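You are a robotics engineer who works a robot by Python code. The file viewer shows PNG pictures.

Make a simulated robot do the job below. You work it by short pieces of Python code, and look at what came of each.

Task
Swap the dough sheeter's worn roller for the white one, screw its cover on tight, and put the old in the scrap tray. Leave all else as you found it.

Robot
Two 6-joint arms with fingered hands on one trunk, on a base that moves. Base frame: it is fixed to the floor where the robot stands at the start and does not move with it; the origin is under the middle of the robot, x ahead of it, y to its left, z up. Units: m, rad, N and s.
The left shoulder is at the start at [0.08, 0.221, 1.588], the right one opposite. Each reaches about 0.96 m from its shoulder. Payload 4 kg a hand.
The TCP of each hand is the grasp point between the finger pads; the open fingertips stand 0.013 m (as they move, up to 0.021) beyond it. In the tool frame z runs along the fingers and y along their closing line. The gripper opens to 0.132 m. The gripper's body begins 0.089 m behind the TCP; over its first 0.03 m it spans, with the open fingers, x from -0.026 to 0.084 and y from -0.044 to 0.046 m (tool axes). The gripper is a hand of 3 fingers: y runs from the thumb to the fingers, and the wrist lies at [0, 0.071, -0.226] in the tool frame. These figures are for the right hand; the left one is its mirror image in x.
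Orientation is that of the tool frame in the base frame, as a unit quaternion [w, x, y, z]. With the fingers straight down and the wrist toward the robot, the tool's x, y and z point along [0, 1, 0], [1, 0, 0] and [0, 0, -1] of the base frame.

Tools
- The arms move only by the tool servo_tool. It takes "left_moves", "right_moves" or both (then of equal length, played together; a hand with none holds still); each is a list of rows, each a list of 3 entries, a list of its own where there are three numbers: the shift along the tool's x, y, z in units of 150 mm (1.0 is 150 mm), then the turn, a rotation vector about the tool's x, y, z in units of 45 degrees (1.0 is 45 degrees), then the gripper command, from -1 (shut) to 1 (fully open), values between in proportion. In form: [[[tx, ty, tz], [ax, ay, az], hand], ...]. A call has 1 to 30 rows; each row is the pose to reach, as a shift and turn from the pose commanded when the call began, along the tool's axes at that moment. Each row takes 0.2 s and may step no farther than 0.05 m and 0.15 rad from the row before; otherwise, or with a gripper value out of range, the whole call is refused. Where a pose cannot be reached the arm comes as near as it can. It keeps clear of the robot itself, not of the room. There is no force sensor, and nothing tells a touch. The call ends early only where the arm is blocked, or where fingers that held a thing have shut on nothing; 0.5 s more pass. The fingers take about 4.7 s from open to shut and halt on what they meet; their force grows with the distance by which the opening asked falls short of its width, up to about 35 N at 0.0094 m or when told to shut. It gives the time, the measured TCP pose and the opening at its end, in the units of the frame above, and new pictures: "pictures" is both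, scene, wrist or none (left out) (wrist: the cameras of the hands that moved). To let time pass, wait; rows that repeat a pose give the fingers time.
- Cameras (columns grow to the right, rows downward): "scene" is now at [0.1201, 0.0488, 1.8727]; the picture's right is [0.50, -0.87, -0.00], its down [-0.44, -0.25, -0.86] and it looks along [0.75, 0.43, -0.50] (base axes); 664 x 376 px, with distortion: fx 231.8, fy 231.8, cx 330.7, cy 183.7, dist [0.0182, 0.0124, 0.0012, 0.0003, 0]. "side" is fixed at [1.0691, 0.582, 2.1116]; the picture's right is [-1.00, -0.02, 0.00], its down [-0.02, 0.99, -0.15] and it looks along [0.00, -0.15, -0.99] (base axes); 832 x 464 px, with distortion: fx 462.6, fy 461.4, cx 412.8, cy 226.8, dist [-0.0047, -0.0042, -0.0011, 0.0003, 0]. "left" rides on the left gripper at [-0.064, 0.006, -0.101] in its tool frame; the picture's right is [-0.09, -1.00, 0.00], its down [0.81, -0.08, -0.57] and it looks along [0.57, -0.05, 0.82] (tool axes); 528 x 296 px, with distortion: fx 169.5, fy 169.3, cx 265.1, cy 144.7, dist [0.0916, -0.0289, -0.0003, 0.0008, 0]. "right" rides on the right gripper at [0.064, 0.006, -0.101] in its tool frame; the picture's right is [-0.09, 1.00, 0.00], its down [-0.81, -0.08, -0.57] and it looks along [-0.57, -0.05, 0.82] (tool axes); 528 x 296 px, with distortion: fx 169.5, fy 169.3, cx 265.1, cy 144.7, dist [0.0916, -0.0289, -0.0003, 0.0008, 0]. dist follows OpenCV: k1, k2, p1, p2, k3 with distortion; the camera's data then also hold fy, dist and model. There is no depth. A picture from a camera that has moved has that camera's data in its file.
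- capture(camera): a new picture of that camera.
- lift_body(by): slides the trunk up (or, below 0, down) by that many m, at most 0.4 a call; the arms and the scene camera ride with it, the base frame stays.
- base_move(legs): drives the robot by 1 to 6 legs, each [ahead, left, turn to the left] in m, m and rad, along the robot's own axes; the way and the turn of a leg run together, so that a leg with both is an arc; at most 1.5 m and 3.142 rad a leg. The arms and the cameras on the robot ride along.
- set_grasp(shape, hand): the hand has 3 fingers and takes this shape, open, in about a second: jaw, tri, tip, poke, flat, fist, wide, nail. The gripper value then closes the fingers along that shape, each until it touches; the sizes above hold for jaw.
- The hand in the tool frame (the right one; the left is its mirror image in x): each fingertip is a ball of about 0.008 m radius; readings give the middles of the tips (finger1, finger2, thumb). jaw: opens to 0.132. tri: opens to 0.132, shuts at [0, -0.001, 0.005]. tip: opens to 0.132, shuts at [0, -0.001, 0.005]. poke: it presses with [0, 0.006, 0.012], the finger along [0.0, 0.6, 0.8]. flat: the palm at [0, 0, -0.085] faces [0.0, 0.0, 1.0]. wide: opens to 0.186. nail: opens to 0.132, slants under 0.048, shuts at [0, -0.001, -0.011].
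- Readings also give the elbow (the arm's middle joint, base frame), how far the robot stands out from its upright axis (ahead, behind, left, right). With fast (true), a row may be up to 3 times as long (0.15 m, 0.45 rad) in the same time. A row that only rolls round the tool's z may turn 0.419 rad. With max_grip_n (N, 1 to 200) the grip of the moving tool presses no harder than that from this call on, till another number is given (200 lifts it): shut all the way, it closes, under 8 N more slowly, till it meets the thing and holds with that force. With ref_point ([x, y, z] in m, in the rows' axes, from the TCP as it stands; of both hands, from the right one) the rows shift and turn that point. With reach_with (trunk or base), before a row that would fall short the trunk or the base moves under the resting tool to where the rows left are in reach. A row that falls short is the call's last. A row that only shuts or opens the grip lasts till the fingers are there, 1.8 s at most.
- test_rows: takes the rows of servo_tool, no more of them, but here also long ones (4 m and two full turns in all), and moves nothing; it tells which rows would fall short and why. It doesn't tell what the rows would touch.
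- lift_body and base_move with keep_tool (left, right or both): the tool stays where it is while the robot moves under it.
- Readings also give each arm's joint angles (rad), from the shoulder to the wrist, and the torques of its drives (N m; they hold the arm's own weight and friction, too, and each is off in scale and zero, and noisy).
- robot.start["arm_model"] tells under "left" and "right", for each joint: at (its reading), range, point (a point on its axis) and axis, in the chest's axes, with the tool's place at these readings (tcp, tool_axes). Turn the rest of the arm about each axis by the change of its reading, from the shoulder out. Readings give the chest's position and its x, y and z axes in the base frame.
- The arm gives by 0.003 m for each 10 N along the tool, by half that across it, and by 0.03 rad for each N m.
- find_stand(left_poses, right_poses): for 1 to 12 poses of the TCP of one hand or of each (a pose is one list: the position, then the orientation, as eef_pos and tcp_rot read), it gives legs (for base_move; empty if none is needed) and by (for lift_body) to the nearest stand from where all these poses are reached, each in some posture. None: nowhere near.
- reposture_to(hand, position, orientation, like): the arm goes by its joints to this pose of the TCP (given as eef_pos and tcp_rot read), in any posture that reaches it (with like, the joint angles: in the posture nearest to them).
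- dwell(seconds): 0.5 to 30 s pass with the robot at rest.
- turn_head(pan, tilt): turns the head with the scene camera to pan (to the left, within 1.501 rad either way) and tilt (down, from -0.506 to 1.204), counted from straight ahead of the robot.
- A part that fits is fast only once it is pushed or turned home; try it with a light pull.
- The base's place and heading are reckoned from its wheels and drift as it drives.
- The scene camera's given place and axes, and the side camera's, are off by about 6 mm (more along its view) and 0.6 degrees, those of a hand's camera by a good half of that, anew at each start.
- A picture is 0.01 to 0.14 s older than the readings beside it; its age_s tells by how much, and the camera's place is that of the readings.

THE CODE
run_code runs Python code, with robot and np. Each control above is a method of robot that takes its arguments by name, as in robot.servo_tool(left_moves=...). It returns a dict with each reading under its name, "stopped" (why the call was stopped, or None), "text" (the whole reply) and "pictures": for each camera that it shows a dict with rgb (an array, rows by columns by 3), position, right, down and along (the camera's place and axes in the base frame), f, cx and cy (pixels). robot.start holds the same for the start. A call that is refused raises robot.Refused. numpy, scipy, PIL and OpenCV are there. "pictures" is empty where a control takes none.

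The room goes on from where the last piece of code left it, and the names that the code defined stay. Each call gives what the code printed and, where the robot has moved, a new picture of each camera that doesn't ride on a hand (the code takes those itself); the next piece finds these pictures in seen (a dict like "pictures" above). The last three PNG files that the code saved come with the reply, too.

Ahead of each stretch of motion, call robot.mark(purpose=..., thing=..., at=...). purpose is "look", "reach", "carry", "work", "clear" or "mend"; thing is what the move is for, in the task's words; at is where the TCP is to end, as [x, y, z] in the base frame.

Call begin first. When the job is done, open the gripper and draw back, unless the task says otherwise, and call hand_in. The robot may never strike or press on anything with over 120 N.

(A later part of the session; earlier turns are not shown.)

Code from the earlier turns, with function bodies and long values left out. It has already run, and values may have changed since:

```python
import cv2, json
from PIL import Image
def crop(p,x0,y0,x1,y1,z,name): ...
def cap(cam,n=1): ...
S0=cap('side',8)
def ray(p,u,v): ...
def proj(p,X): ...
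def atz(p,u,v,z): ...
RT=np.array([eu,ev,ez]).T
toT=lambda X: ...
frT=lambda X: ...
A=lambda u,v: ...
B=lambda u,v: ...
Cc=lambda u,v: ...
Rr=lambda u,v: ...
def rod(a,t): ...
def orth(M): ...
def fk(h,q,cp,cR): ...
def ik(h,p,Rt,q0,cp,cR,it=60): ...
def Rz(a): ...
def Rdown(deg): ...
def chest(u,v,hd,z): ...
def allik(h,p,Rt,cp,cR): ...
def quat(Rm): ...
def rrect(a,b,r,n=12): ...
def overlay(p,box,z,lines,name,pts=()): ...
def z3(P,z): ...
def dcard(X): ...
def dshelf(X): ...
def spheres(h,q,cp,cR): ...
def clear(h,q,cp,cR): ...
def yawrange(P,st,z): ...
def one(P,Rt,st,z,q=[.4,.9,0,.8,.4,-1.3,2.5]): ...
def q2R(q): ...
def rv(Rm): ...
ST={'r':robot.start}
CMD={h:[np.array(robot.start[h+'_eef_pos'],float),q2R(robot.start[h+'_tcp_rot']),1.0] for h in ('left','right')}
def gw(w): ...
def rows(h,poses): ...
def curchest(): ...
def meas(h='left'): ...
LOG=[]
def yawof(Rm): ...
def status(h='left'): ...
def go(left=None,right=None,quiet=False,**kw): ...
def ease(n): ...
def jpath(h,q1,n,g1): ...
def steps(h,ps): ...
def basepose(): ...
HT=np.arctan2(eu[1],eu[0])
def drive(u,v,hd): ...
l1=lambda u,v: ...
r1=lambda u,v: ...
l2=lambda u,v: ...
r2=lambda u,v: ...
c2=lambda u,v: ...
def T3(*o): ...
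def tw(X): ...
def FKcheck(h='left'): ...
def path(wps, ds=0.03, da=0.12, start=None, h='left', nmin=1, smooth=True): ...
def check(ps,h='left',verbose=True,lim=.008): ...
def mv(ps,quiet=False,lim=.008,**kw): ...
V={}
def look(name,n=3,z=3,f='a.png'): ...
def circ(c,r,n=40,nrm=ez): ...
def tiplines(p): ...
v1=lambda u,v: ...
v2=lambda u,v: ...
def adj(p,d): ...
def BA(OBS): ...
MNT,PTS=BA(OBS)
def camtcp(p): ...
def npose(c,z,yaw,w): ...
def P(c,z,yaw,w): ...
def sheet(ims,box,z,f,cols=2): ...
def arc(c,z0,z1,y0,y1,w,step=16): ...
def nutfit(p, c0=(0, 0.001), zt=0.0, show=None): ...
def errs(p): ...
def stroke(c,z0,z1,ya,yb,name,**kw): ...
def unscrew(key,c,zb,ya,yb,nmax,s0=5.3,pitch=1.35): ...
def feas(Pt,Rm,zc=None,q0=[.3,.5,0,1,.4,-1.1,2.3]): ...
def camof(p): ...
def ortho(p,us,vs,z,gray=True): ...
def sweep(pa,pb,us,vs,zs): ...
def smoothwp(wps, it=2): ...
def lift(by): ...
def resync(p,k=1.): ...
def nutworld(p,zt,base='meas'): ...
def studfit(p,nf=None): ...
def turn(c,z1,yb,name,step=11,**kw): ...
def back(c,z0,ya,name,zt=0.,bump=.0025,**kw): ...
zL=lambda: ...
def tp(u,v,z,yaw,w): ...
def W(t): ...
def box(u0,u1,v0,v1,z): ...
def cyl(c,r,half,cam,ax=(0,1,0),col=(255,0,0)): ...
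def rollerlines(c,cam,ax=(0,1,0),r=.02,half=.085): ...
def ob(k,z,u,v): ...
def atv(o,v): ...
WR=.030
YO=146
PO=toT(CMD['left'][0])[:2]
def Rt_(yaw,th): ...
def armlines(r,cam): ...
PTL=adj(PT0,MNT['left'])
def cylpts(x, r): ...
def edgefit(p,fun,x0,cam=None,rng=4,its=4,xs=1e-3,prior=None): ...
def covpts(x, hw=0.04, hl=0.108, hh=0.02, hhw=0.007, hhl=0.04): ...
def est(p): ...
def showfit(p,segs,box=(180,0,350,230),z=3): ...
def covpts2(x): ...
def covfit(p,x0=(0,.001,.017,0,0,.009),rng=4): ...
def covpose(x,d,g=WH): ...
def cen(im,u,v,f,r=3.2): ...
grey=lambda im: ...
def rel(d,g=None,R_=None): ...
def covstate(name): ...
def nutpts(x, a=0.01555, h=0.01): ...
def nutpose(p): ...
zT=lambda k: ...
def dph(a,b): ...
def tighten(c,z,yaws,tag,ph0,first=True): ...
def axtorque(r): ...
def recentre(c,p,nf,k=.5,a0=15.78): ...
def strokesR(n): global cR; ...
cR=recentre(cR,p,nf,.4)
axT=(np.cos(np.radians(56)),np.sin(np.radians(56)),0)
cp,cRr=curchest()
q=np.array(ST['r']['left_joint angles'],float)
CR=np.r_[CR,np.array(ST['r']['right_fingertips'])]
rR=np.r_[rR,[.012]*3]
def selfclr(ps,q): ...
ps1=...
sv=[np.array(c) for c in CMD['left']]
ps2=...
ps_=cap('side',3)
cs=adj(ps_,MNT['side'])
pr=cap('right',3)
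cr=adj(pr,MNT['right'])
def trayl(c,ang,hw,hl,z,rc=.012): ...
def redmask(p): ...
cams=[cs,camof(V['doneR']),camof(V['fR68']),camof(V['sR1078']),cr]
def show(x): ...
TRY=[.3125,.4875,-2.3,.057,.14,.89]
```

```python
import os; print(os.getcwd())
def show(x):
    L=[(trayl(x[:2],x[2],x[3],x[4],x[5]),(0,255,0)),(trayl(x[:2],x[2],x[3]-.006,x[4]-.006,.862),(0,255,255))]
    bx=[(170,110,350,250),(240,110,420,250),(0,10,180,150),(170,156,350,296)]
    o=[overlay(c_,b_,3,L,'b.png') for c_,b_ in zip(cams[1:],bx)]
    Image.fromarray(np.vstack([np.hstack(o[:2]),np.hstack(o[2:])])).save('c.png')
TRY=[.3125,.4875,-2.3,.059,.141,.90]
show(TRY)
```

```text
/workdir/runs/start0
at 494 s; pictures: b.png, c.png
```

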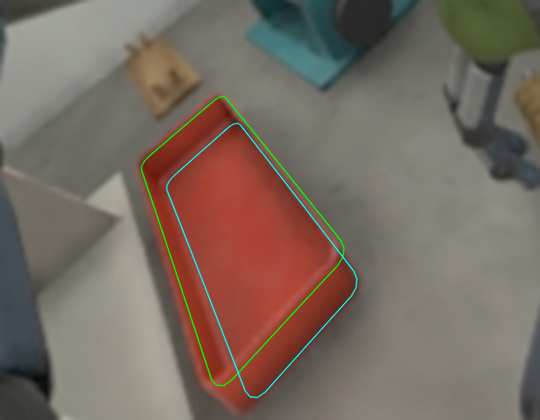

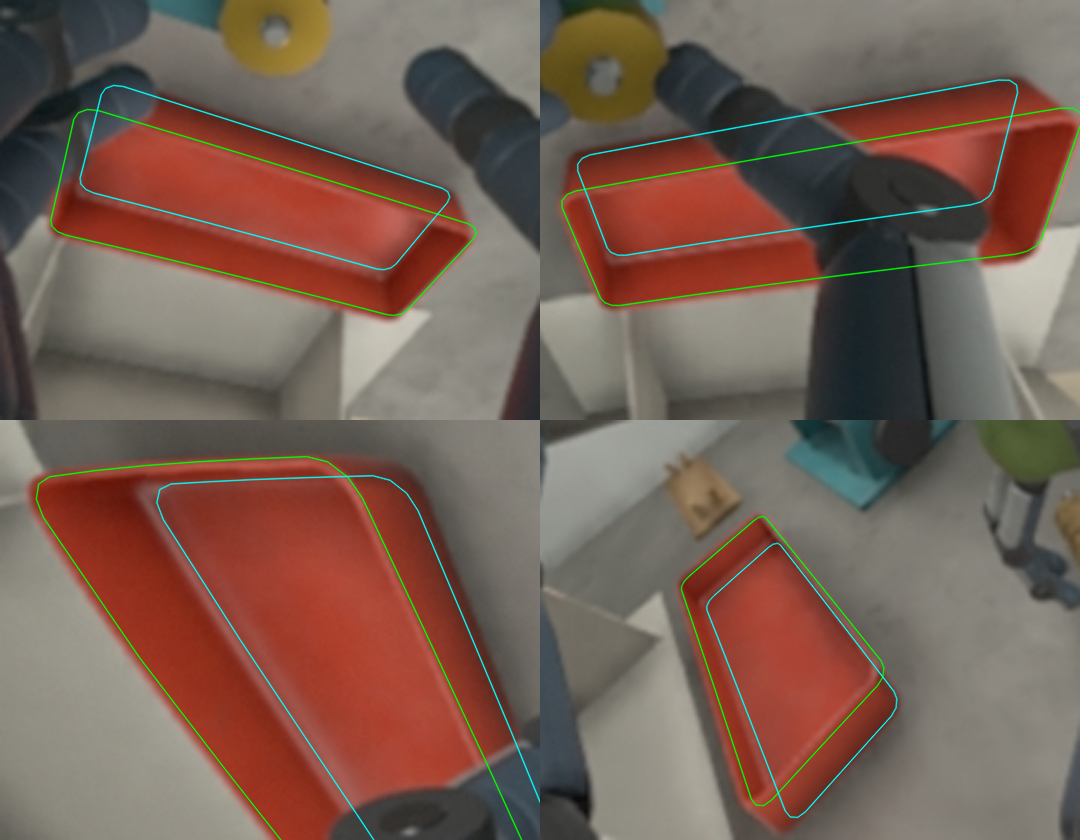

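```python
def onx(u,v,x):
    o,d=ray(PTL,u,v); return (o+d*(x-o[0])/d[0]).round(4)
print('w.064',onx(172,113,-.021),onx(333,147,-.008),onx(119,149,-.023),onx(390,183,-.011))
print('w.043',onx(190,112,-.021),onx(321,146,-.008),onx(136,145,-.023),onx(379,180,-.011))
def sim(wps,st0,st1=None,n=8,q=None,z=1.587,pr=True):
    q=np.array(ST['r']['left_joint angles'],float) if q is None else q; out=[]
    for a,b in zip(wps,wps[1:]):
        for t in np.linspace(0,1,n+1)[1:]:
            x=np.array(a)+t*(np.array(b)-np.array(a)); st=st0 if st1 is None else np.array(st0)+t*(np.array(st1)-np.array(st0))
            cp,cRr=chest(*st,z); q,e,_=ik('left',frT(x[:3]),Rt_(x[3],x[4]),q,cp,cRr); c=clear('left',q,cp,cRr)
            if pr: print(x.round(3),'e %.3f card %.3f shelf %.3f q4 %.2f q6 %.2f q7 %.2f'%(e,*c,q[3],q[5],q[6]))
    return q
s0=(-.136,.306,-7.35); s1=(-.251,.306,-7.35)
cp,cRr=curchest(); q=np.array(ST['r']['left_joint angles'],float); print('chest model',toT(cp+meas()[0]-fk('left',q,cp,cRr)[0]),toT(chest(*s0,1.587)[0]))
A=[.514,.255,.882,146,0]; B=[.51,.265,.95,140,0]; C=[.47,.40,.99,60,-5]
q=sim([A,B,C],s0,n=4); C2=list(C); C2[0]-=.115; print()
q=sim([C,C2],s0,s1,n=4,q=q); print()
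q=sim([C2,[.325,.47,.97,12,-8],[.311,.4875,.945,-2,-7],[.311,.4875,.886,-2,0]],s1,n=4,q=q)
```

```text
w.064 [-0.021   0.0499 -0.0174] [-0.008  -0.0421 -0.0195] [-0.023   0.0522 -0.0525] [-0.011  -0.0562 -0.0491]
w.043 [-0.021   0.0419 -0.0143] [-0.008  -0.0349 -0.0193] [-0.023   0.0484 -0.0496] [-0.011  -0.0522 -0.0477]
chest model [-0.1264  0.3029  1.5841] [-0.13    0.3093  1.587 ]
[  0.513   0.258   0.899 144.5     0.   ] e 0.000 card 0.067 shelf 0.163 q4 0.64 q6 -0.51 q7 2.77
[  0.512   0.26    0.916 143.      0.   ] e 0.000 card 0.060 shelf 0.147 q4 0.78 q6 -0.61 q7 2.76
[  0.511   0.262   0.933 141.5     0.   ] e 0.000 card 0.058 shelf 0.132 q4 0.88 q6 -0.69 q7 2.74
[  0.51    0.265   0.95  140.      0.   ] e 0.000 card 0.057 shelf 0.116 q4 0.98 q6 -0.76 q7 2.72
[  0.5     0.299   0.96  120.     -1.25 ] e 0.000 card 0.050 shelf 0.106 q4 1.09 q6 -0.97 q7 2.21
[  0.49    0.332   0.97  100.     -2.5  ] e 0.000 card 0.051 shelf 0.094 q4 1.15 q6 -1.24 q7 1.83
[ 0.48   0.366  0.98  80.    -3.75 ] e 0.000 card 0.056 shelf 0.079 q4 1.17 q6 -1.51 q7 1.50
[ 0.47  0.4   0.99 60.   -5.  ] e 0.000 card 0.061 shelf 0.065 q4 1.19 q6 -1.77 q7 1.20

[ 0.441  0.4    0.99  60.    -5.   ] e 0.000 card 0.053 shelf 0.080 q4 1.19 q6 -1.77 q7 1.20
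[ 0.412  0.4    0.99  60.    -5.   ] e 0.000 card 0.045 shelf 0.099 q4 1.19 q6 -1.77 q7 1.20
[ 0.384  0.4    0.99  60.    -5.   ] e 0.000 card 0.045 shelf 0.121 q4 1.19 q6 -1.77 q7 1.20
[ 0.355  0.4    0.99  60.    -5.   ] e 0.000 card 0.049 shelf 0.145 q4 1.19 q6 -1.77 q7 1.20

[ 0.348  0.418  0.985 48.    -5.75 ] e 0.000 card 0.048 shelf 0.145 q4 1.18 q6 -1.88 q7 0.99
[ 0.34   0.435  0.98  36.    -6.5  ] e 0.000 card 0.046 shelf 0.148 q4 1.17 q6 -1.97 q7 0.78
[ 0.332  0.452  0.975 24.    -7.25 ] e 0.011 card 0.043 shelf 0.153 q4 1.18 q6 -2.01 q7 0.55
[ 0.325  0.47   0.97  12.    -8.   ] e 0.028 card 0.040 shelf 0.159 q4 1.19 q6 -2.01 q7 0.31
[ 0.322  0.474  0.964  8.5   -7.75 ] e 0.027 card 0.037 shelf 0.164 q4 1.18 q6 -2.01 q7 0.24
[ 0.318  0.479  0.958  5.    -7.5  ] e 0.025 card 0.034 shelf 0.170 q4 1.16 q6 -2.01 q7 0.17
[ 0.314  0.483  0.951  1.5   -7.25 ] e 0.022 card 0.031 shelf 0.176 q4 1.15 q6 -2.01 q7 0.10
[ 0.311  0.488  0.945 -2.    -7.   ] e 0.018 card 0.029 shelf 0.182 q4 1.14 q6 -2.01 q7 0.04
[ 0.311  0.488  0.93  -2.    -5.25 ] e 0.004 card 0.023 shelf 0.187 q4 1.03 q6 -2.01 q7 0.03
[ 0.311  0.488  0.916 -2.    -3.5  ] e 0.000 card 0.020 shelf 0.193 q4 0.91 q6 -1.97 q7 0.03
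[ 0.311  0.488  0.901 -2.    -1.75 ] e 0.000 card 0.021 shelf 0.201 q4 0.77 q6 -1.92 q7 0.03
[ 0.311  0.488  0.886 -2.     0.   ] e 0.000 card 0.029 shelf 0.210 q4 0.57 q6 -1.83 q7 0.03
at 494 s; pictures: none, as the robot has not moved
```

```python
s0=(-.1325,.2995,-7.35)
for back_ in (.12,.125,.13):
    s1=(s0[0]-back_,s0[1],s0[2]); print('back',back_)
    for z in (.96,.945,.93,.915,.90,.886):
        best=None
        for th in np.arange(-16,6,1.):
            o=one(np.array([.3075,.48,z]),Rt_(-2,th),s1,1.584,[.1,.5,0,.8,0,-1.9,0])
            if o[0]<5e-4 and o[1][5]>-1.985 and o[1][3]>.42 and (best is None or o[2][0]>best[1][2][0]): best=(th,o)
        print(z,best)
print(toT(atz(cs,293,200,.92)),toT(atz(cs,321,208,.92)))
```

```text
back 0.12
0.96 None
0.945 (np.float64(-15.0), (0.0, array([ 0.05,  0.23,  0.  ,  1.31,  0.01, -1.98,  0.04]), array([0.025, 0.209])))
0.93 (np.float64(-14.0), (0.0, array([ 0.06,  0.25,  0.  ,  1.24,  0.01, -1.95,  0.04]), array([0.018, 0.214])))
0.915 (np.float64(5.0), (0.0, array([ 0.07,  0.58,  0.  ,  0.61,  0.02, -1.98,  0.03]), array([0.043, 0.183])))
0.9 (np.float64(5.0), (0.0, array([ 0.07,  0.65,  0.  ,  0.44,  0.02, -1.88,  0.02]), array([0.049, 0.195])))
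0.886 (np.float64(2.0), (0.0, array([ 0.06,  0.6 ,  0.  ,  0.49,  0.02, -1.83,  0.03]), array([0.035, 0.21 ])))
back 0.125
0.96 None
0.945 (np.float64(-15.0), (0.0, array([ 0.06,  0.24,  0.  ,  1.29,  0.01, -1.97,  0.04]), array([0.026, 0.209])))
0.93 (np.float64(-10.0), (0.0, array([ 0.06,  0.32,  0.  ,  1.14,  0.01, -1.98,  0.04]), array([0.02 , 0.202])))
0.915 (np.float64(5.0), (0.0, array([ 0.07,  0.61,  0.  ,  0.56,  0.02, -1.96,  0.03]), array([0.048, 0.183])))
0.9 (np.float64(4.0), (0.0, array([ 0.07,  0.65,  0.  ,  0.45,  0.02, -1.87,  0.02]), array([0.048, 0.196])))
0.886 (np.float64(1.0), (0.0, array([ 0.06,  0.6 ,  0.  ,  0.5 ,  0.02, -1.82,  0.03]), array([0.033, 0.211])))
back 0.13
0.96 None
0.945 (np.float64(-14.0), (0.0, array([ 0.06,  0.27,  0.  ,  1.25,  0.01, -1.98,  0.04]), array([0.028, 0.206])))
0.93 (np.float64(-9.0), (0.0, array([ 0.06,  0.35,  0.  ,  1.09,  0.01, -1.98,  0.04]), array([0.022, 0.199])))
0.915 (np.float64(5.0), (0.0, array([ 0.07,  0.65,  0.  ,  0.49,  0.02, -1.93,  0.02]), array([0.054, 0.183])))
0.9 (np.float64(3.0), (0.0, array([ 0.07,  0.65,  0.  ,  0.45,  0.02, -1.85,  0.02]), array([0.047, 0.197])))
0.886 (np.float64(0.0), (0.0, array([ 0.06,  0.61,  0.  ,  0.5 ,  0.02, -1.8 ,  0.03]), array([0.033, 0.212])))
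[0.5833 0.5248 0.92  ] [0.5065 0.5226 0.92  ]
at 494 s; pictures: none, as the robot has not moved
```

```python
def tt_(u,v,z,yaw,th,w): return (np.array([u,v,z]),Rt_(yaw,th),gw(w))
G=np.array([.5126,.2555,.8825])
psA=path([tp(*G,YO,.064)],ds=.022)
psA+=[(psA[-1][0],psA[-1][1],gw(WR))]
sv=[np.array(c) for c in CMD['left']]; CMD['left']=list(psA[-1])
psB=path(smoothwp([tp(G[0],G[1],.925,YO,WR),tt_(.495,.30,.955,115,-1,WR),tt_(.462,.385,.955,60,-7,WR),tt_(.4385,.46,.943,6,-14,WR)]),ds=.03,da=.135)
CMD['left']=[sv[0],sv[1],float(sv[2])]
ok=check(psA+psB); cp,cRr=curchest(); print(selfclr(psA+psB,np.array(ST['r']['left_joint angles'],float)))
print(robot.test_rows(left_moves=rows('left',(psA+psB)[:30]))['text'])
if ok:
    robot.mark(purpose='reach',thing='worn roller',at=frT(G).tolist())
    mv(psA,max_grip_n=25); p=look('old2',n=2,z=2); print(errs(p),edgefit(p,lambda x:cylpts(x,.022),[.001,.003,0,0,.085]))
```

```text
n 26 ikerr 0.0001 card 0.028 shelf 0.103 qend [ 0.04  0.28  0.    1.24  0.12 -1.96  0.21] q4min 0.57 q6min -1.96 q7max 2.87
[0.069 0.072 0.077 0.08  0.08  0.075 0.078 0.094 0.105 0.113 0.119 0.125 0.131 0.138 0.146 0.155 0.164 0.173 0.183 0.19  0.193 0.196 0.2   0.207
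 0.215 0.219]
every row is in reach
left fingertips at the last pose, as now bent (base frame): [[1.264, 0.292, 0.948], [1.269, 0.315, 0.948], [1.19, 0.318, 0.929]]
n 5 ikerr 0.0000 card 0.055 shelf 0.142 qend [-0.3   0.56  0.    0.57  0.25 -0.46  2.79] q4min 0.57 q6min -0.64 q7max 2.87
left t 497.2 stop None T [0.5149 0.2572 0.8822] yaw 146.2 err mm [ 2.3  1.7 -0.3] deg [0.09 0.07 0.23] w 0.0391 chest z 1.5863
   q [-0.295  0.565  0.     0.559  0.253 -0.443  2.78 ] tau [-0.87 20.64  0.14  7.23 -0.1   0.57  0.  ]
[ 2.   1.8 -0.5] (array([ 0.0008, -0.0011,  0.003 , -0.0012,  0.087 ]), np.float64(0.10158293706277272))
at 497 s; pictures: scene, side, a.png
```

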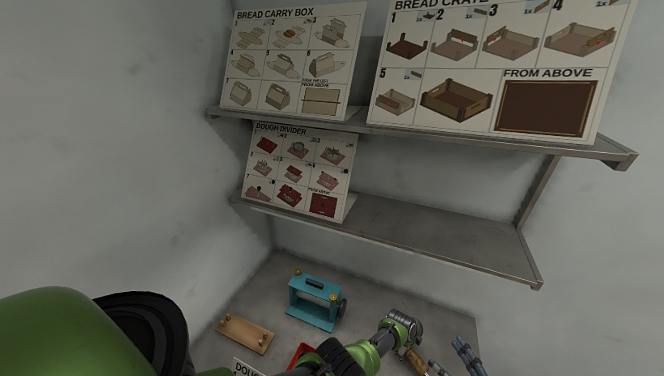

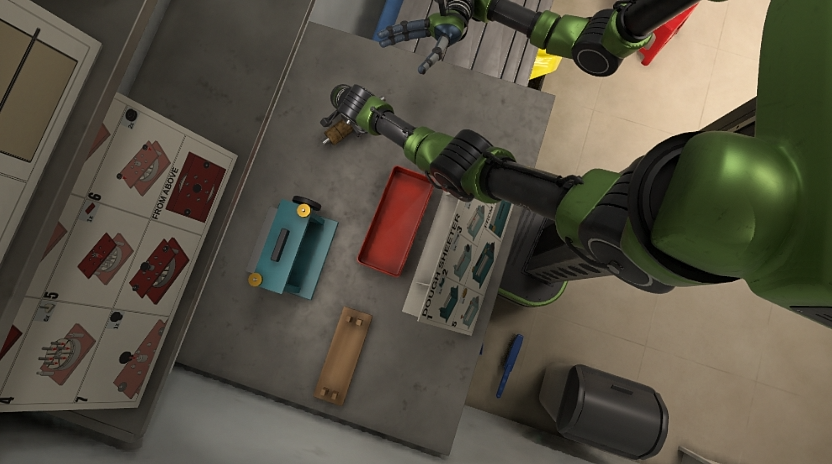

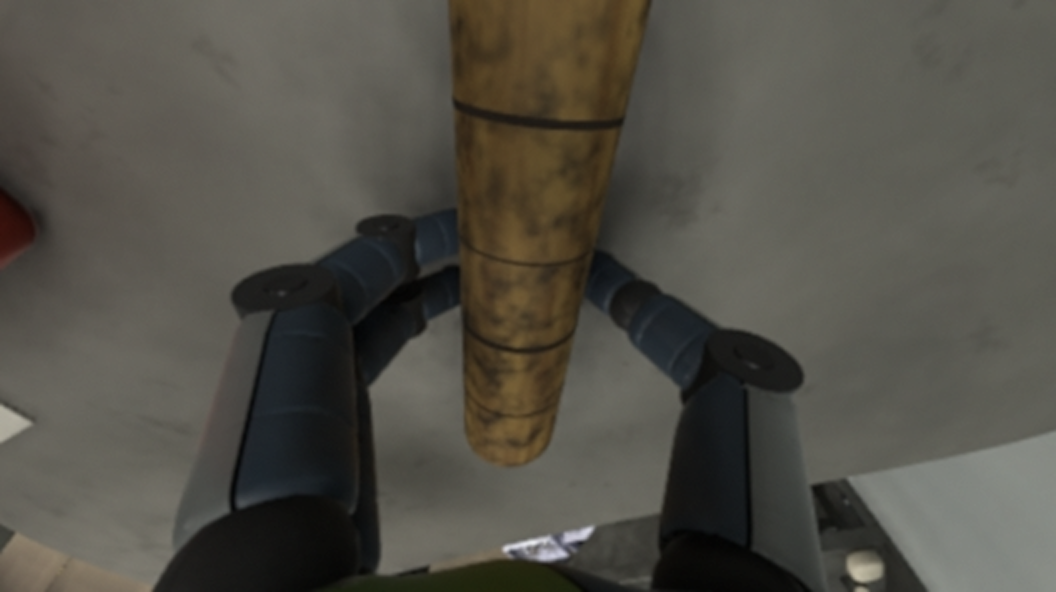

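```python
robot.mark(purpose='carry',thing='worn roller',at=frT([.3075,.483,.886]).tolist())
mv(psB); p=look('old3',n=2,z=2); print(errs(p),edgefit(p,lambda x:cylpts(x,.022),[.001,.0,0,0,.085]))
pr=cap('right',2); crop(pr,0,0,528,296,2,'b.png')
q=np.array(ST['r']['left_joint angles'],float); cp,cRr=curchest(); cp=cp+meas()[0]-fk('left',q,cp,cRr)[0]
for d in np.arange(0,.15,.02): print(d,np.round(clear('left',q,cp-RT[:,0]*d,cRr),3),np.round(clear('right',ST['r']['right_joint angles'],cp-RT[:,0]*d,cRr),3))
```

```text
n 21 ikerr 0.0000 card 0.028 shelf 0.103 qend [ 0.04  0.27  0.    1.24  0.12 -1.96  0.21] q4min 0.70 q6min -1.96 q7max 2.83
left t 502.5 stop None T [0.4381 0.4607 0.9429] yaw 6.5 err mm [-0.4  0.7 -0.1] deg [0.11 0.27 0.31] w 0.0379 chest z 1.5879
   q [ 0.035  0.276  0.     1.239  0.119 -1.957  0.215] tau [-0.89 16.32  0.15  6.88  0.   -0.36 -0.07]
[-0.6  0.3 -0.2] (array([ 0.0001, -0.0006,  0.0023,  0.002 ,  0.0877]), np.float64(0.1982142758354313))
0.0 [0.028 0.116] [0.188 0.176]
0.02 [0.021 0.126] [0.173 0.189]
0.04 [0.019 0.139] [0.159 0.202]
0.06 [0.022 0.152] [0.145 0.217]
0.08 [0.021 0.167] [0.131 0.232]
0.1 [0.023 0.182] [0.12  0.248]
0.12 [0.026 0.199] [0.11  0.265]
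0.14 [0.024 0.215] [0.103 0.282]
at 503 s; pictures: scene, side, a.png, b.png
```

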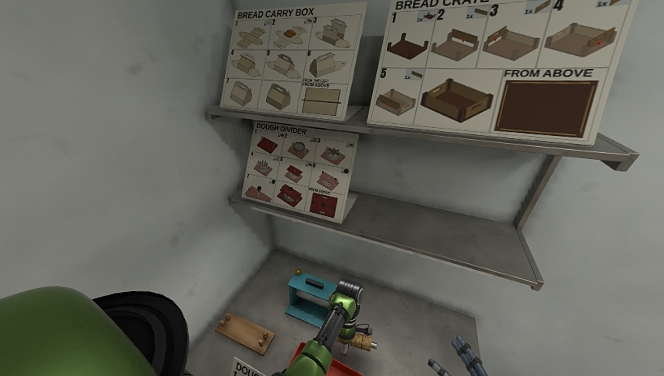

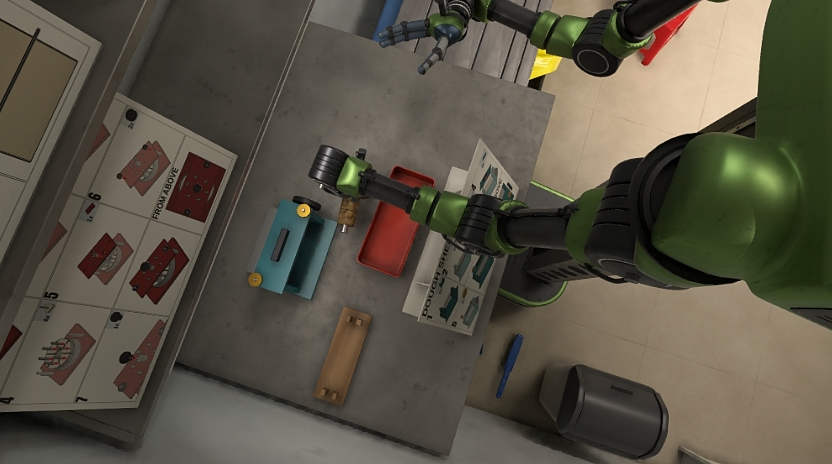

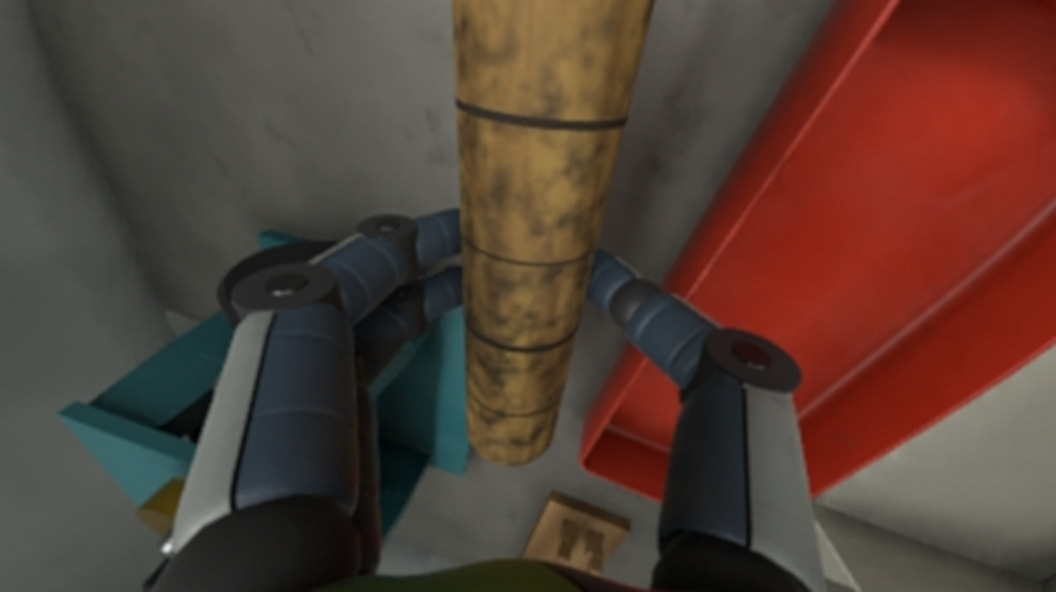

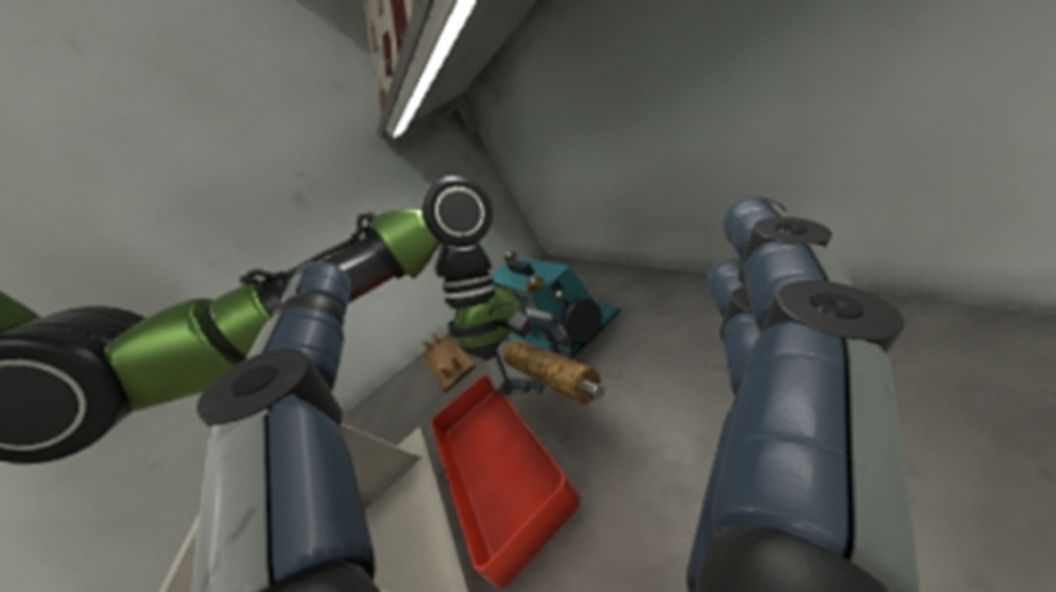

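```python
cr=adj(pr,MNT['right'])
x,Rx,Pp,Ax=fk('left',q,cp,cRr); print('elbow',toT(Pp[3]),'P4',toT(Pp[4]),'wrist',toT(Pp[5]))
zs=[]
for u_,v_ in ((15,231),(66,203),(95,198),(178,148),(207,139)):
    o,d=ray(cr,u_,v_); oT=toT(o); dT=RT.T@d; X=oT+dT*(.48-oT[1])/dT[1]; print(u_,v_,X.round(3)); zs.append(X[2])
print('card corner',toT(cr['position']),proj(cr,frT([.184,.713,1.126])),proj(cr,frT([.184,.48,1.126])))
overlay(cr,(0,100,264,296),4,[(frT([[.184,.713,1.126],[.184,.5,1.126],[.184,.35,1.126]]),(255,0,0))],'a.png')
```

```text
elbow [0.1138 0.4998 1.2353] P4 [0.2206 0.4898 1.1915] wrist [0.4518 0.468  1.1788]
15 231 [0.06  0.48  1.199]
66 203 [0.131 0.48  1.191]
95 198 [0.16  0.48  1.172]
178 148 [0.315 0.48  1.164]
207 139 [0.372 0.48  1.144]
card corner [0.3502 0.0745 1.2236] [[146.2467 170.5985]] [[129.6081 204.4539]]
at 503 s; pictures: a.png
```

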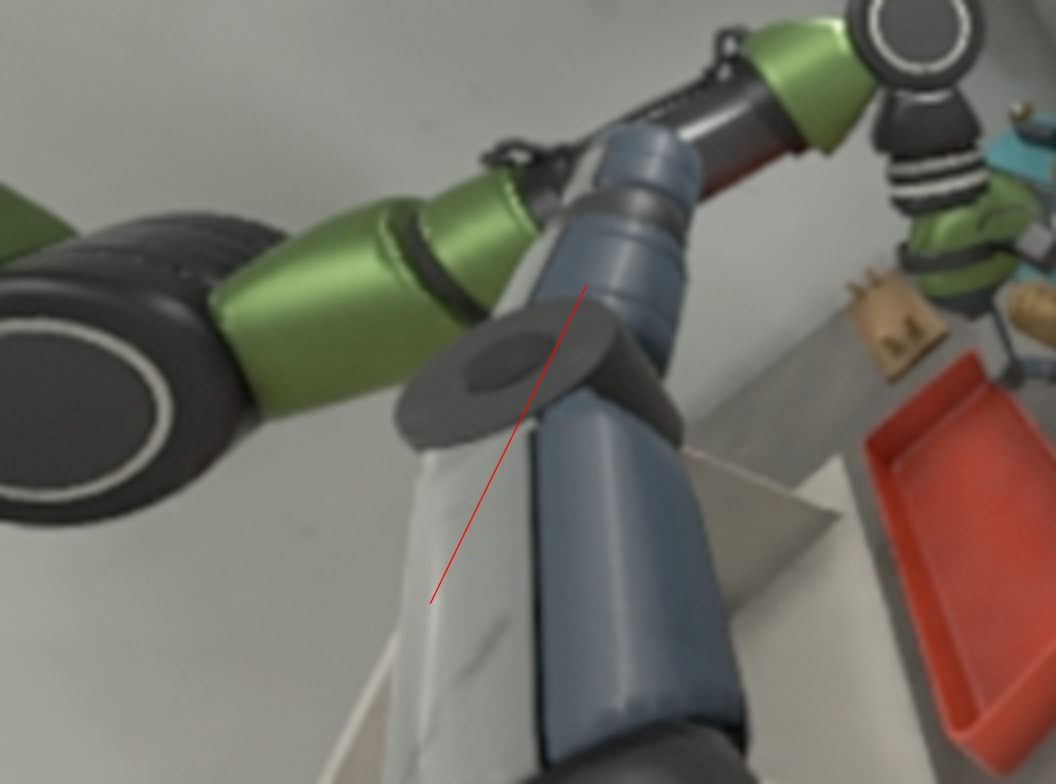

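```python
b0,h0=basepose(); bT=toT(b0)
robot.mark(purpose='carry',thing='worn roller',at=frT([.3075,.483,.886]).tolist())
drive(bT[0]-.13,bT[1]+.004,np.degrees(h0-HT))
p=look('old4',n=3,f=None); print(errs(p),edgefit(p,lambda x:cylpts(x,.022),[.001,.0,0,0,.085]))
TRY=[.311,.4875,-2.3,.059,.141,.902]
L=[(trayl(TRY[:2],TRY[2],TRY[3],TRY[4],TRY[5]),(0,255,0)),(trayl(TRY[:2],TRY[2],TRY[3]-.006,TRY[4]-.006,.862),(0,255,255))]
def densify(L): return [(np.concatenate([np.linspace(X[i],X[i+1],8) for i in range(len(X)-1)]),c) for X,c in L]
def infront(L,cm): 
    out=[]
    for X,c in densify(L):
        d=X-cm['position']; ok=(d@cm['along'])/np.linalg.norm(d,axis=1)>.5
        for seg in np.split(np.arange(len(X)),np.where(~ok)[0]):
            seg=seg[ok[seg]]
            if len(seg)>1: out.append((X[seg],c))
    return out
cm=camof(p); overlay(cm,(0,0,528,296),2,infront(L,cm),'a.png')
pr=cap('right',2); cr=adj(pr,MNT['right']); overlay(cr,(0,0,528,296),2,infront(L+[(frT([[.184,.713,1.126],[.184,.5,1.126],[.184,.29,1.126]]),(255,0,0))],cr),'b.png')
```

```text
base [-0.2631  0.3093  0.    ] -7.384939693120622 None
left t 504.7 stop None T [0.31   0.4645 0.9421] yaw 6.4 err mm [-1.5  0.9 -0.9] deg [0.12 0.26 0.22] w 0.0381 chest z 1.5862
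   q [ 0.035  0.276  0.     1.239  0.119 -1.957  0.216] tau [-0.86 15.61  0.17  7.13  0.03 -0.54 -0.05]
[-1.3  0.1 -1.4] (array([ 0.0002, -0.0013,  0.0033,  0.0011,  0.0865]), np.float64(0.19452062866918027))
at 505 s; pictures: scene, side, a.png, b.png
```

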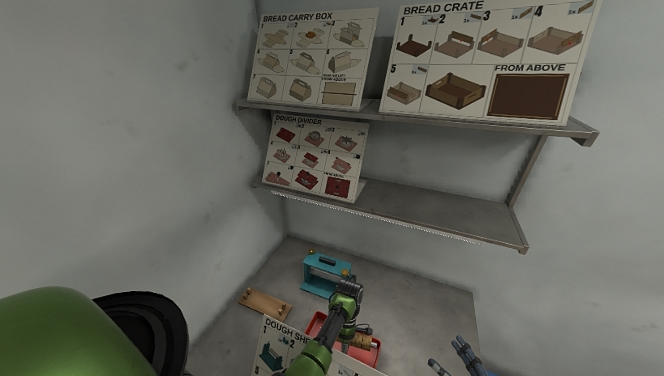

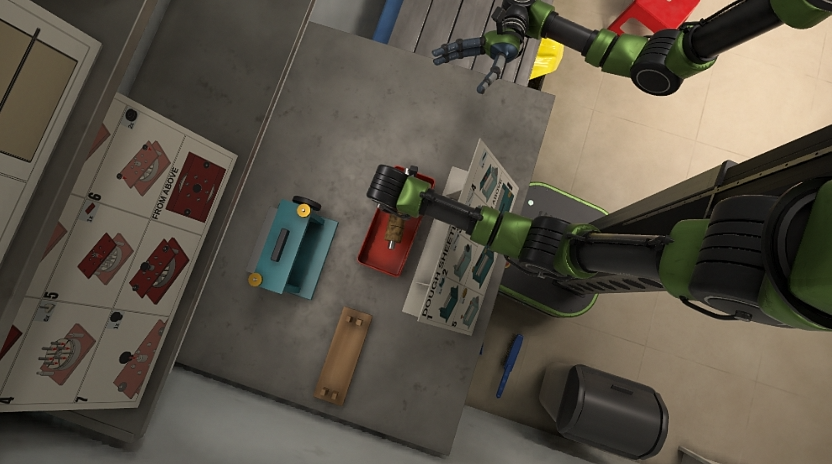

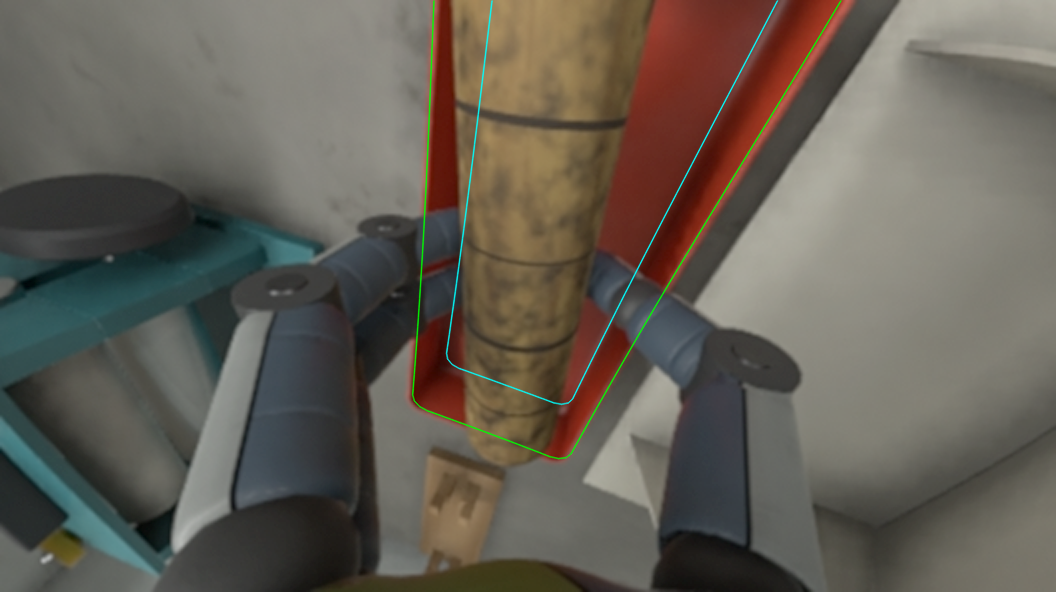

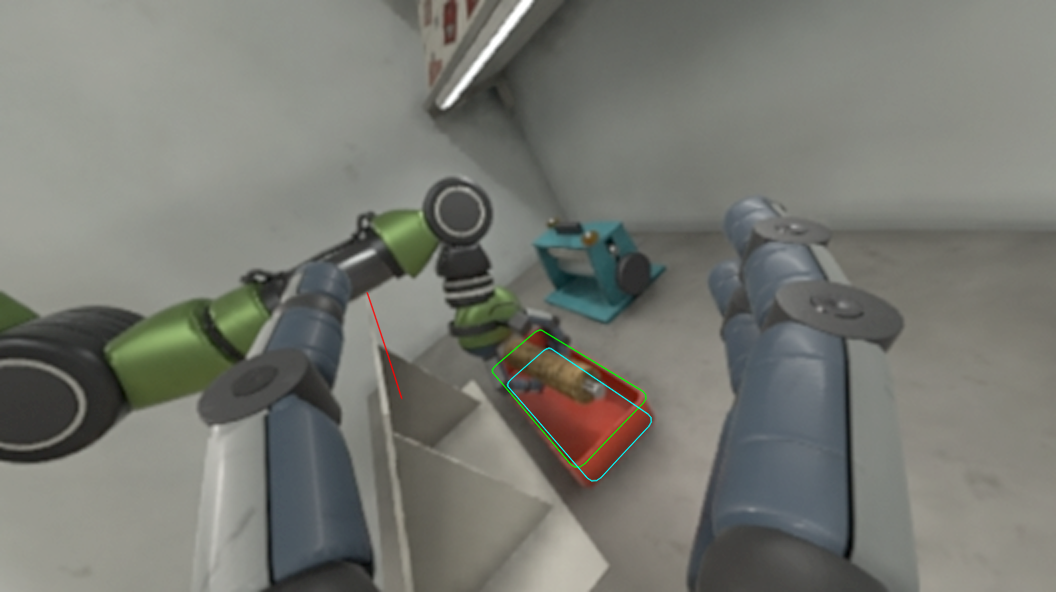

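```python
ps=[W(tt_(*a,WR)) for a in ((.309,.471,.941,2.5,-13.5),(.307,.480,.935,-1.5,-11),(.3066,.484,.924,-2.3,-6),(.3066,.485,.912,-2.3,-1),(.3066,.485,.900,-2.3,0),(.3066,.485,.891,-2.3,0),(.3066,.485,.8862,-2.3,0))]
qq=np.array(ST['r']['left_joint angles'],float); cp,cRr=curchest(); cp=cp+meas()[0]-fk('left',qq,cp,cRr)[0]
for p_,R_,g_ in ps:
    qq,e,_=ik('left',p_,R_,qq,cp,cRr); print(round(e,4),qq.round(2),np.round(clear('left',qq,cp,cRr),3))
t=robot.test_rows(left_moves=rows('left',ps))['text']; print(t)
if check(ps,lim=.015) and t.startswith('every'):
    mv(ps); p=look('old5',n=3,f=None); print(errs(p),edgefit(p,lambda x:cylpts(x,.022),[.001,.0,0,0,.085]))
    cm=camof(p); overlay(cm,(0,0,528,296),2,infront(L,cm),'a.png')
    pr=cap('right',2); crop(pr,150,90,400,270,4,'b.png')
```

```text
0.0 [ 0.04  0.28  0.    1.23  0.07 -1.97  0.14] [0.026 0.205]
0.0 [ 0.05  0.31  0.    1.17  0.02 -1.98  0.06] [0.023 0.203]
0.0 [ 0.06  0.39  0.    1.01  0.02 -1.99  0.03] [0.021 0.196]
0.0001 [ 0.06  0.49  0.    0.8   0.02 -1.97  0.03] [0.024 0.194]
0.0 [ 0.06  0.53  0.    0.67  0.02 -1.91  0.03] [0.026 0.202]
0.0 [ 0.06  0.56  0.    0.6   0.02 -1.86  0.02] [0.027 0.209]
0.0 [ 0.06  0.58  0.    0.55  0.02 -1.83  0.02] [0.028 0.213]
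every row is in reach
left fingertips at the last pose, as now bent (base frame): [[1.127, 0.355, 0.881], [1.135, 0.377, 0.881], [1.081, 0.383, 0.883]]
n 7 ikerr 0.0001 card 0.021 shelf 0.194 qend [ 0.06  0.58  0.    0.55  0.02 -1.83  0.02] q4min 0.55 q6min -1.99 q7max 0.14
n 7 ikerr 0.0001 card 0.021 shelf 0.194 qend [ 0.06  0.58  0.    0.55  0.02 -1.83  0.02] q4min 0.55 q6min -1.99 q7max 0.14
left t 506.7 stop None T [0.3041 0.4852 0.885 ] yaw 358.0 err mm [-2.5  0.2 -1.2] deg [0.21 0.27 0.26] w 0.0381 chest z 1.5866
   q [ 0.065  0.59   0.     0.524  0.017 -1.813  0.028] tau [-1.33 19.84  0.04  5.43 -0.04 -0.9   0.  ]
[-2.5  0.5 -1.9] (array([ 0.0001, -0.0012,  0.003 ,  0.0067,  0.0876]), np.float64(0.18137180014137122))
at 507 s; pictures: scene, side, a.png, b.png
```

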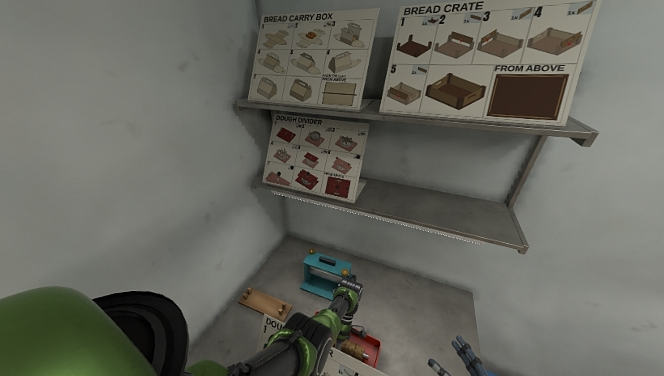

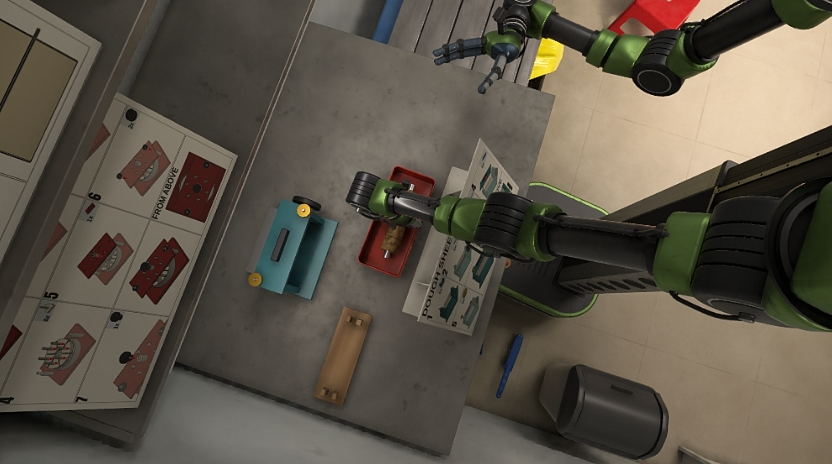

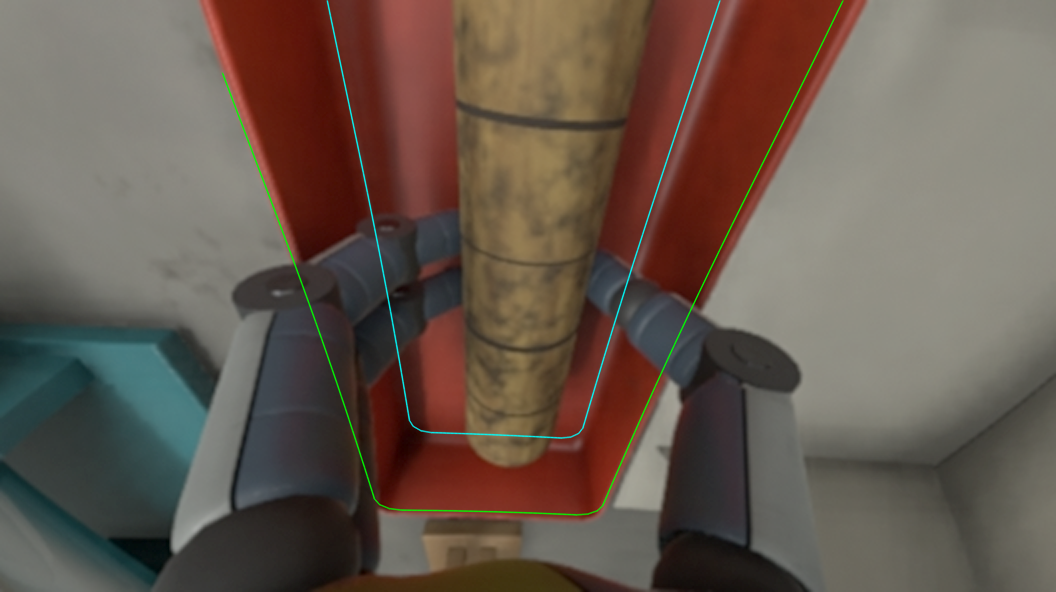

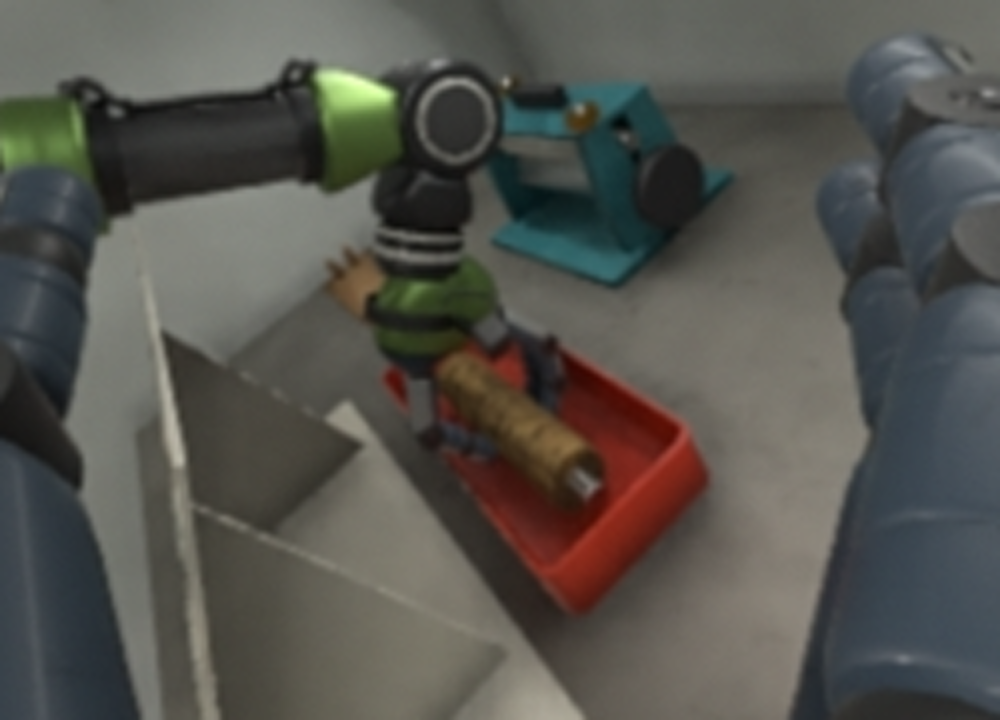

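```python
wp=((.3075,.485,.8862,-2.3,0,.051),(.308,.485,.897,-2.3,0,.051),(.309,.485,.912,-2.3,-2,.051),(.312,.485,.929,-2.3,-9,.06),(.32,.485,.950,-2.3,-16,.075),(.332,.485,.977,-2.3,-23.5,.09),(.345,.485,1.007,-2.3,-31,.105),(.357,.485,1.04,-2.3,-38.5,.12),(.366,.485,1.073,-2.3,-46,.132),(.37,.485,1.10,-2.3,-52,.132),(.371,.485,1.11,-2.3,-54,.132))
ps=[rel([0,0,0],.051)]+[W(tt_(*a)) for a in wp[1:]]
ps=[(a,b,min(1.,g)) for a,b,g in ps]
qq=np.array(ST['r']['left_joint angles'],float); cp,cRr=curchest(); cp=cp+meas()[0]-fk('left',qq,cp,cRr)[0]
for p_,R_,g_ in ps:
    qq,e,_=ik('left',p_,R_,qq,cp,cRr); print(round(e,4),qq.round(2),np.round(clear('left',qq,cp,cRr),3),round(g_,2))
t=robot.test_rows(left_moves=rows('left',ps))['text']; print(t)
if check(ps,lim=.015) and t.startswith('every'):
    robot.mark(purpose='clear',thing='worn roller',at=ps[-1][0].tolist())
    mv(ps); p=look('end1',n=3,z=2)
    pr=cap('right',3); crop(pr,150,90,400,270,4,'b.png')
    pe=cap('side',3); s0_=S0['rgb'] if isinstance(S0,dict) else S0
    Image.fromarray(np.hstack([cv2.resize(a[110:440,220:560],None,fx=2.4,fy=2.4,interpolation=cv2.INTER_CUBIC) for a in (s0_,pe['rgb'])])).save('c.png')
```

```text
0.0 [ 0.07  0.6   0.    0.51  0.02 -1.81  0.02] [0.032 0.213] -0.23
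0.0 [ 0.07  0.57  0.    0.61  0.02 -1.87  0.02] [0.031 0.203] -0.23
0.0 [ 0.07  0.49  0.    0.79  0.02 -1.95  0.03] [0.025 0.195] -0.23
0.0001 [ 0.06  0.36  0.    1.06  0.01 -1.97  0.03] [0.024 0.197] -0.09
0.0001 [ 0.06  0.28  0.    1.25  0.   -1.96  0.04] [0.031 0.199] 0.14
0.0 [ 0.06  0.22  0.    1.41 -0.   -1.92  0.04] [0.043 0.203] 0.36
0.0 [ 0.05  0.17  0.    1.55 -0.01 -1.88  0.04] [0.052 0.21 ] 0.59
0.0 [ 0.05  0.13  0.    1.67 -0.02 -1.83  0.04] [0.051 0.22 ] 0.82
0.0 [ 0.05  0.09  0.    1.78 -0.03 -1.77  0.05] [0.054 0.235] 1.0
0.0 [ 0.04  0.05  0.    1.87 -0.04 -1.71  0.05] [0.058 0.217] 1.0
0.0 [ 0.04  0.04  0.    1.9  -0.05 -1.7   0.05] [0.06  0.208] 1.0
every row is in reach
left fingertips at the last pose, as now bent (base frame): [[1.182, 0.338, 1.127], [1.19, 0.361, 1.128], [1.155, 0.361, 1.086]]
n 11 ikerr 0.0001 card 0.024 shelf 0.195 qend [ 0.04  0.04  0.    1.9  -0.05 -1.7   0.05] q4min 0.51 q6min -1.97 q7max 0.05
n 11 ikerr 0.0001 card 0.024 shelf 0.195 qend [ 0.04  0.04  0.    1.9  -0.05 -1.7   0.05] q4min 0.51 q6min -1.97 q7max 0.05
left t 510.3 stop None T [0.3674 0.4868 1.1089] yaw 356.3 err mm [-3.6  1.8 -1.1] deg [0.07 0.27 0.25] w 0.1316 chest z 1.5878
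   q [ 0.038  0.035  0.     1.902 -0.051 -1.698  0.056] tau [-0.52  9.68  0.1   6.76 -0.09  0.36 -0.06]
at 510 s; pictures: scene, side, a.png, b.png, c.png
```

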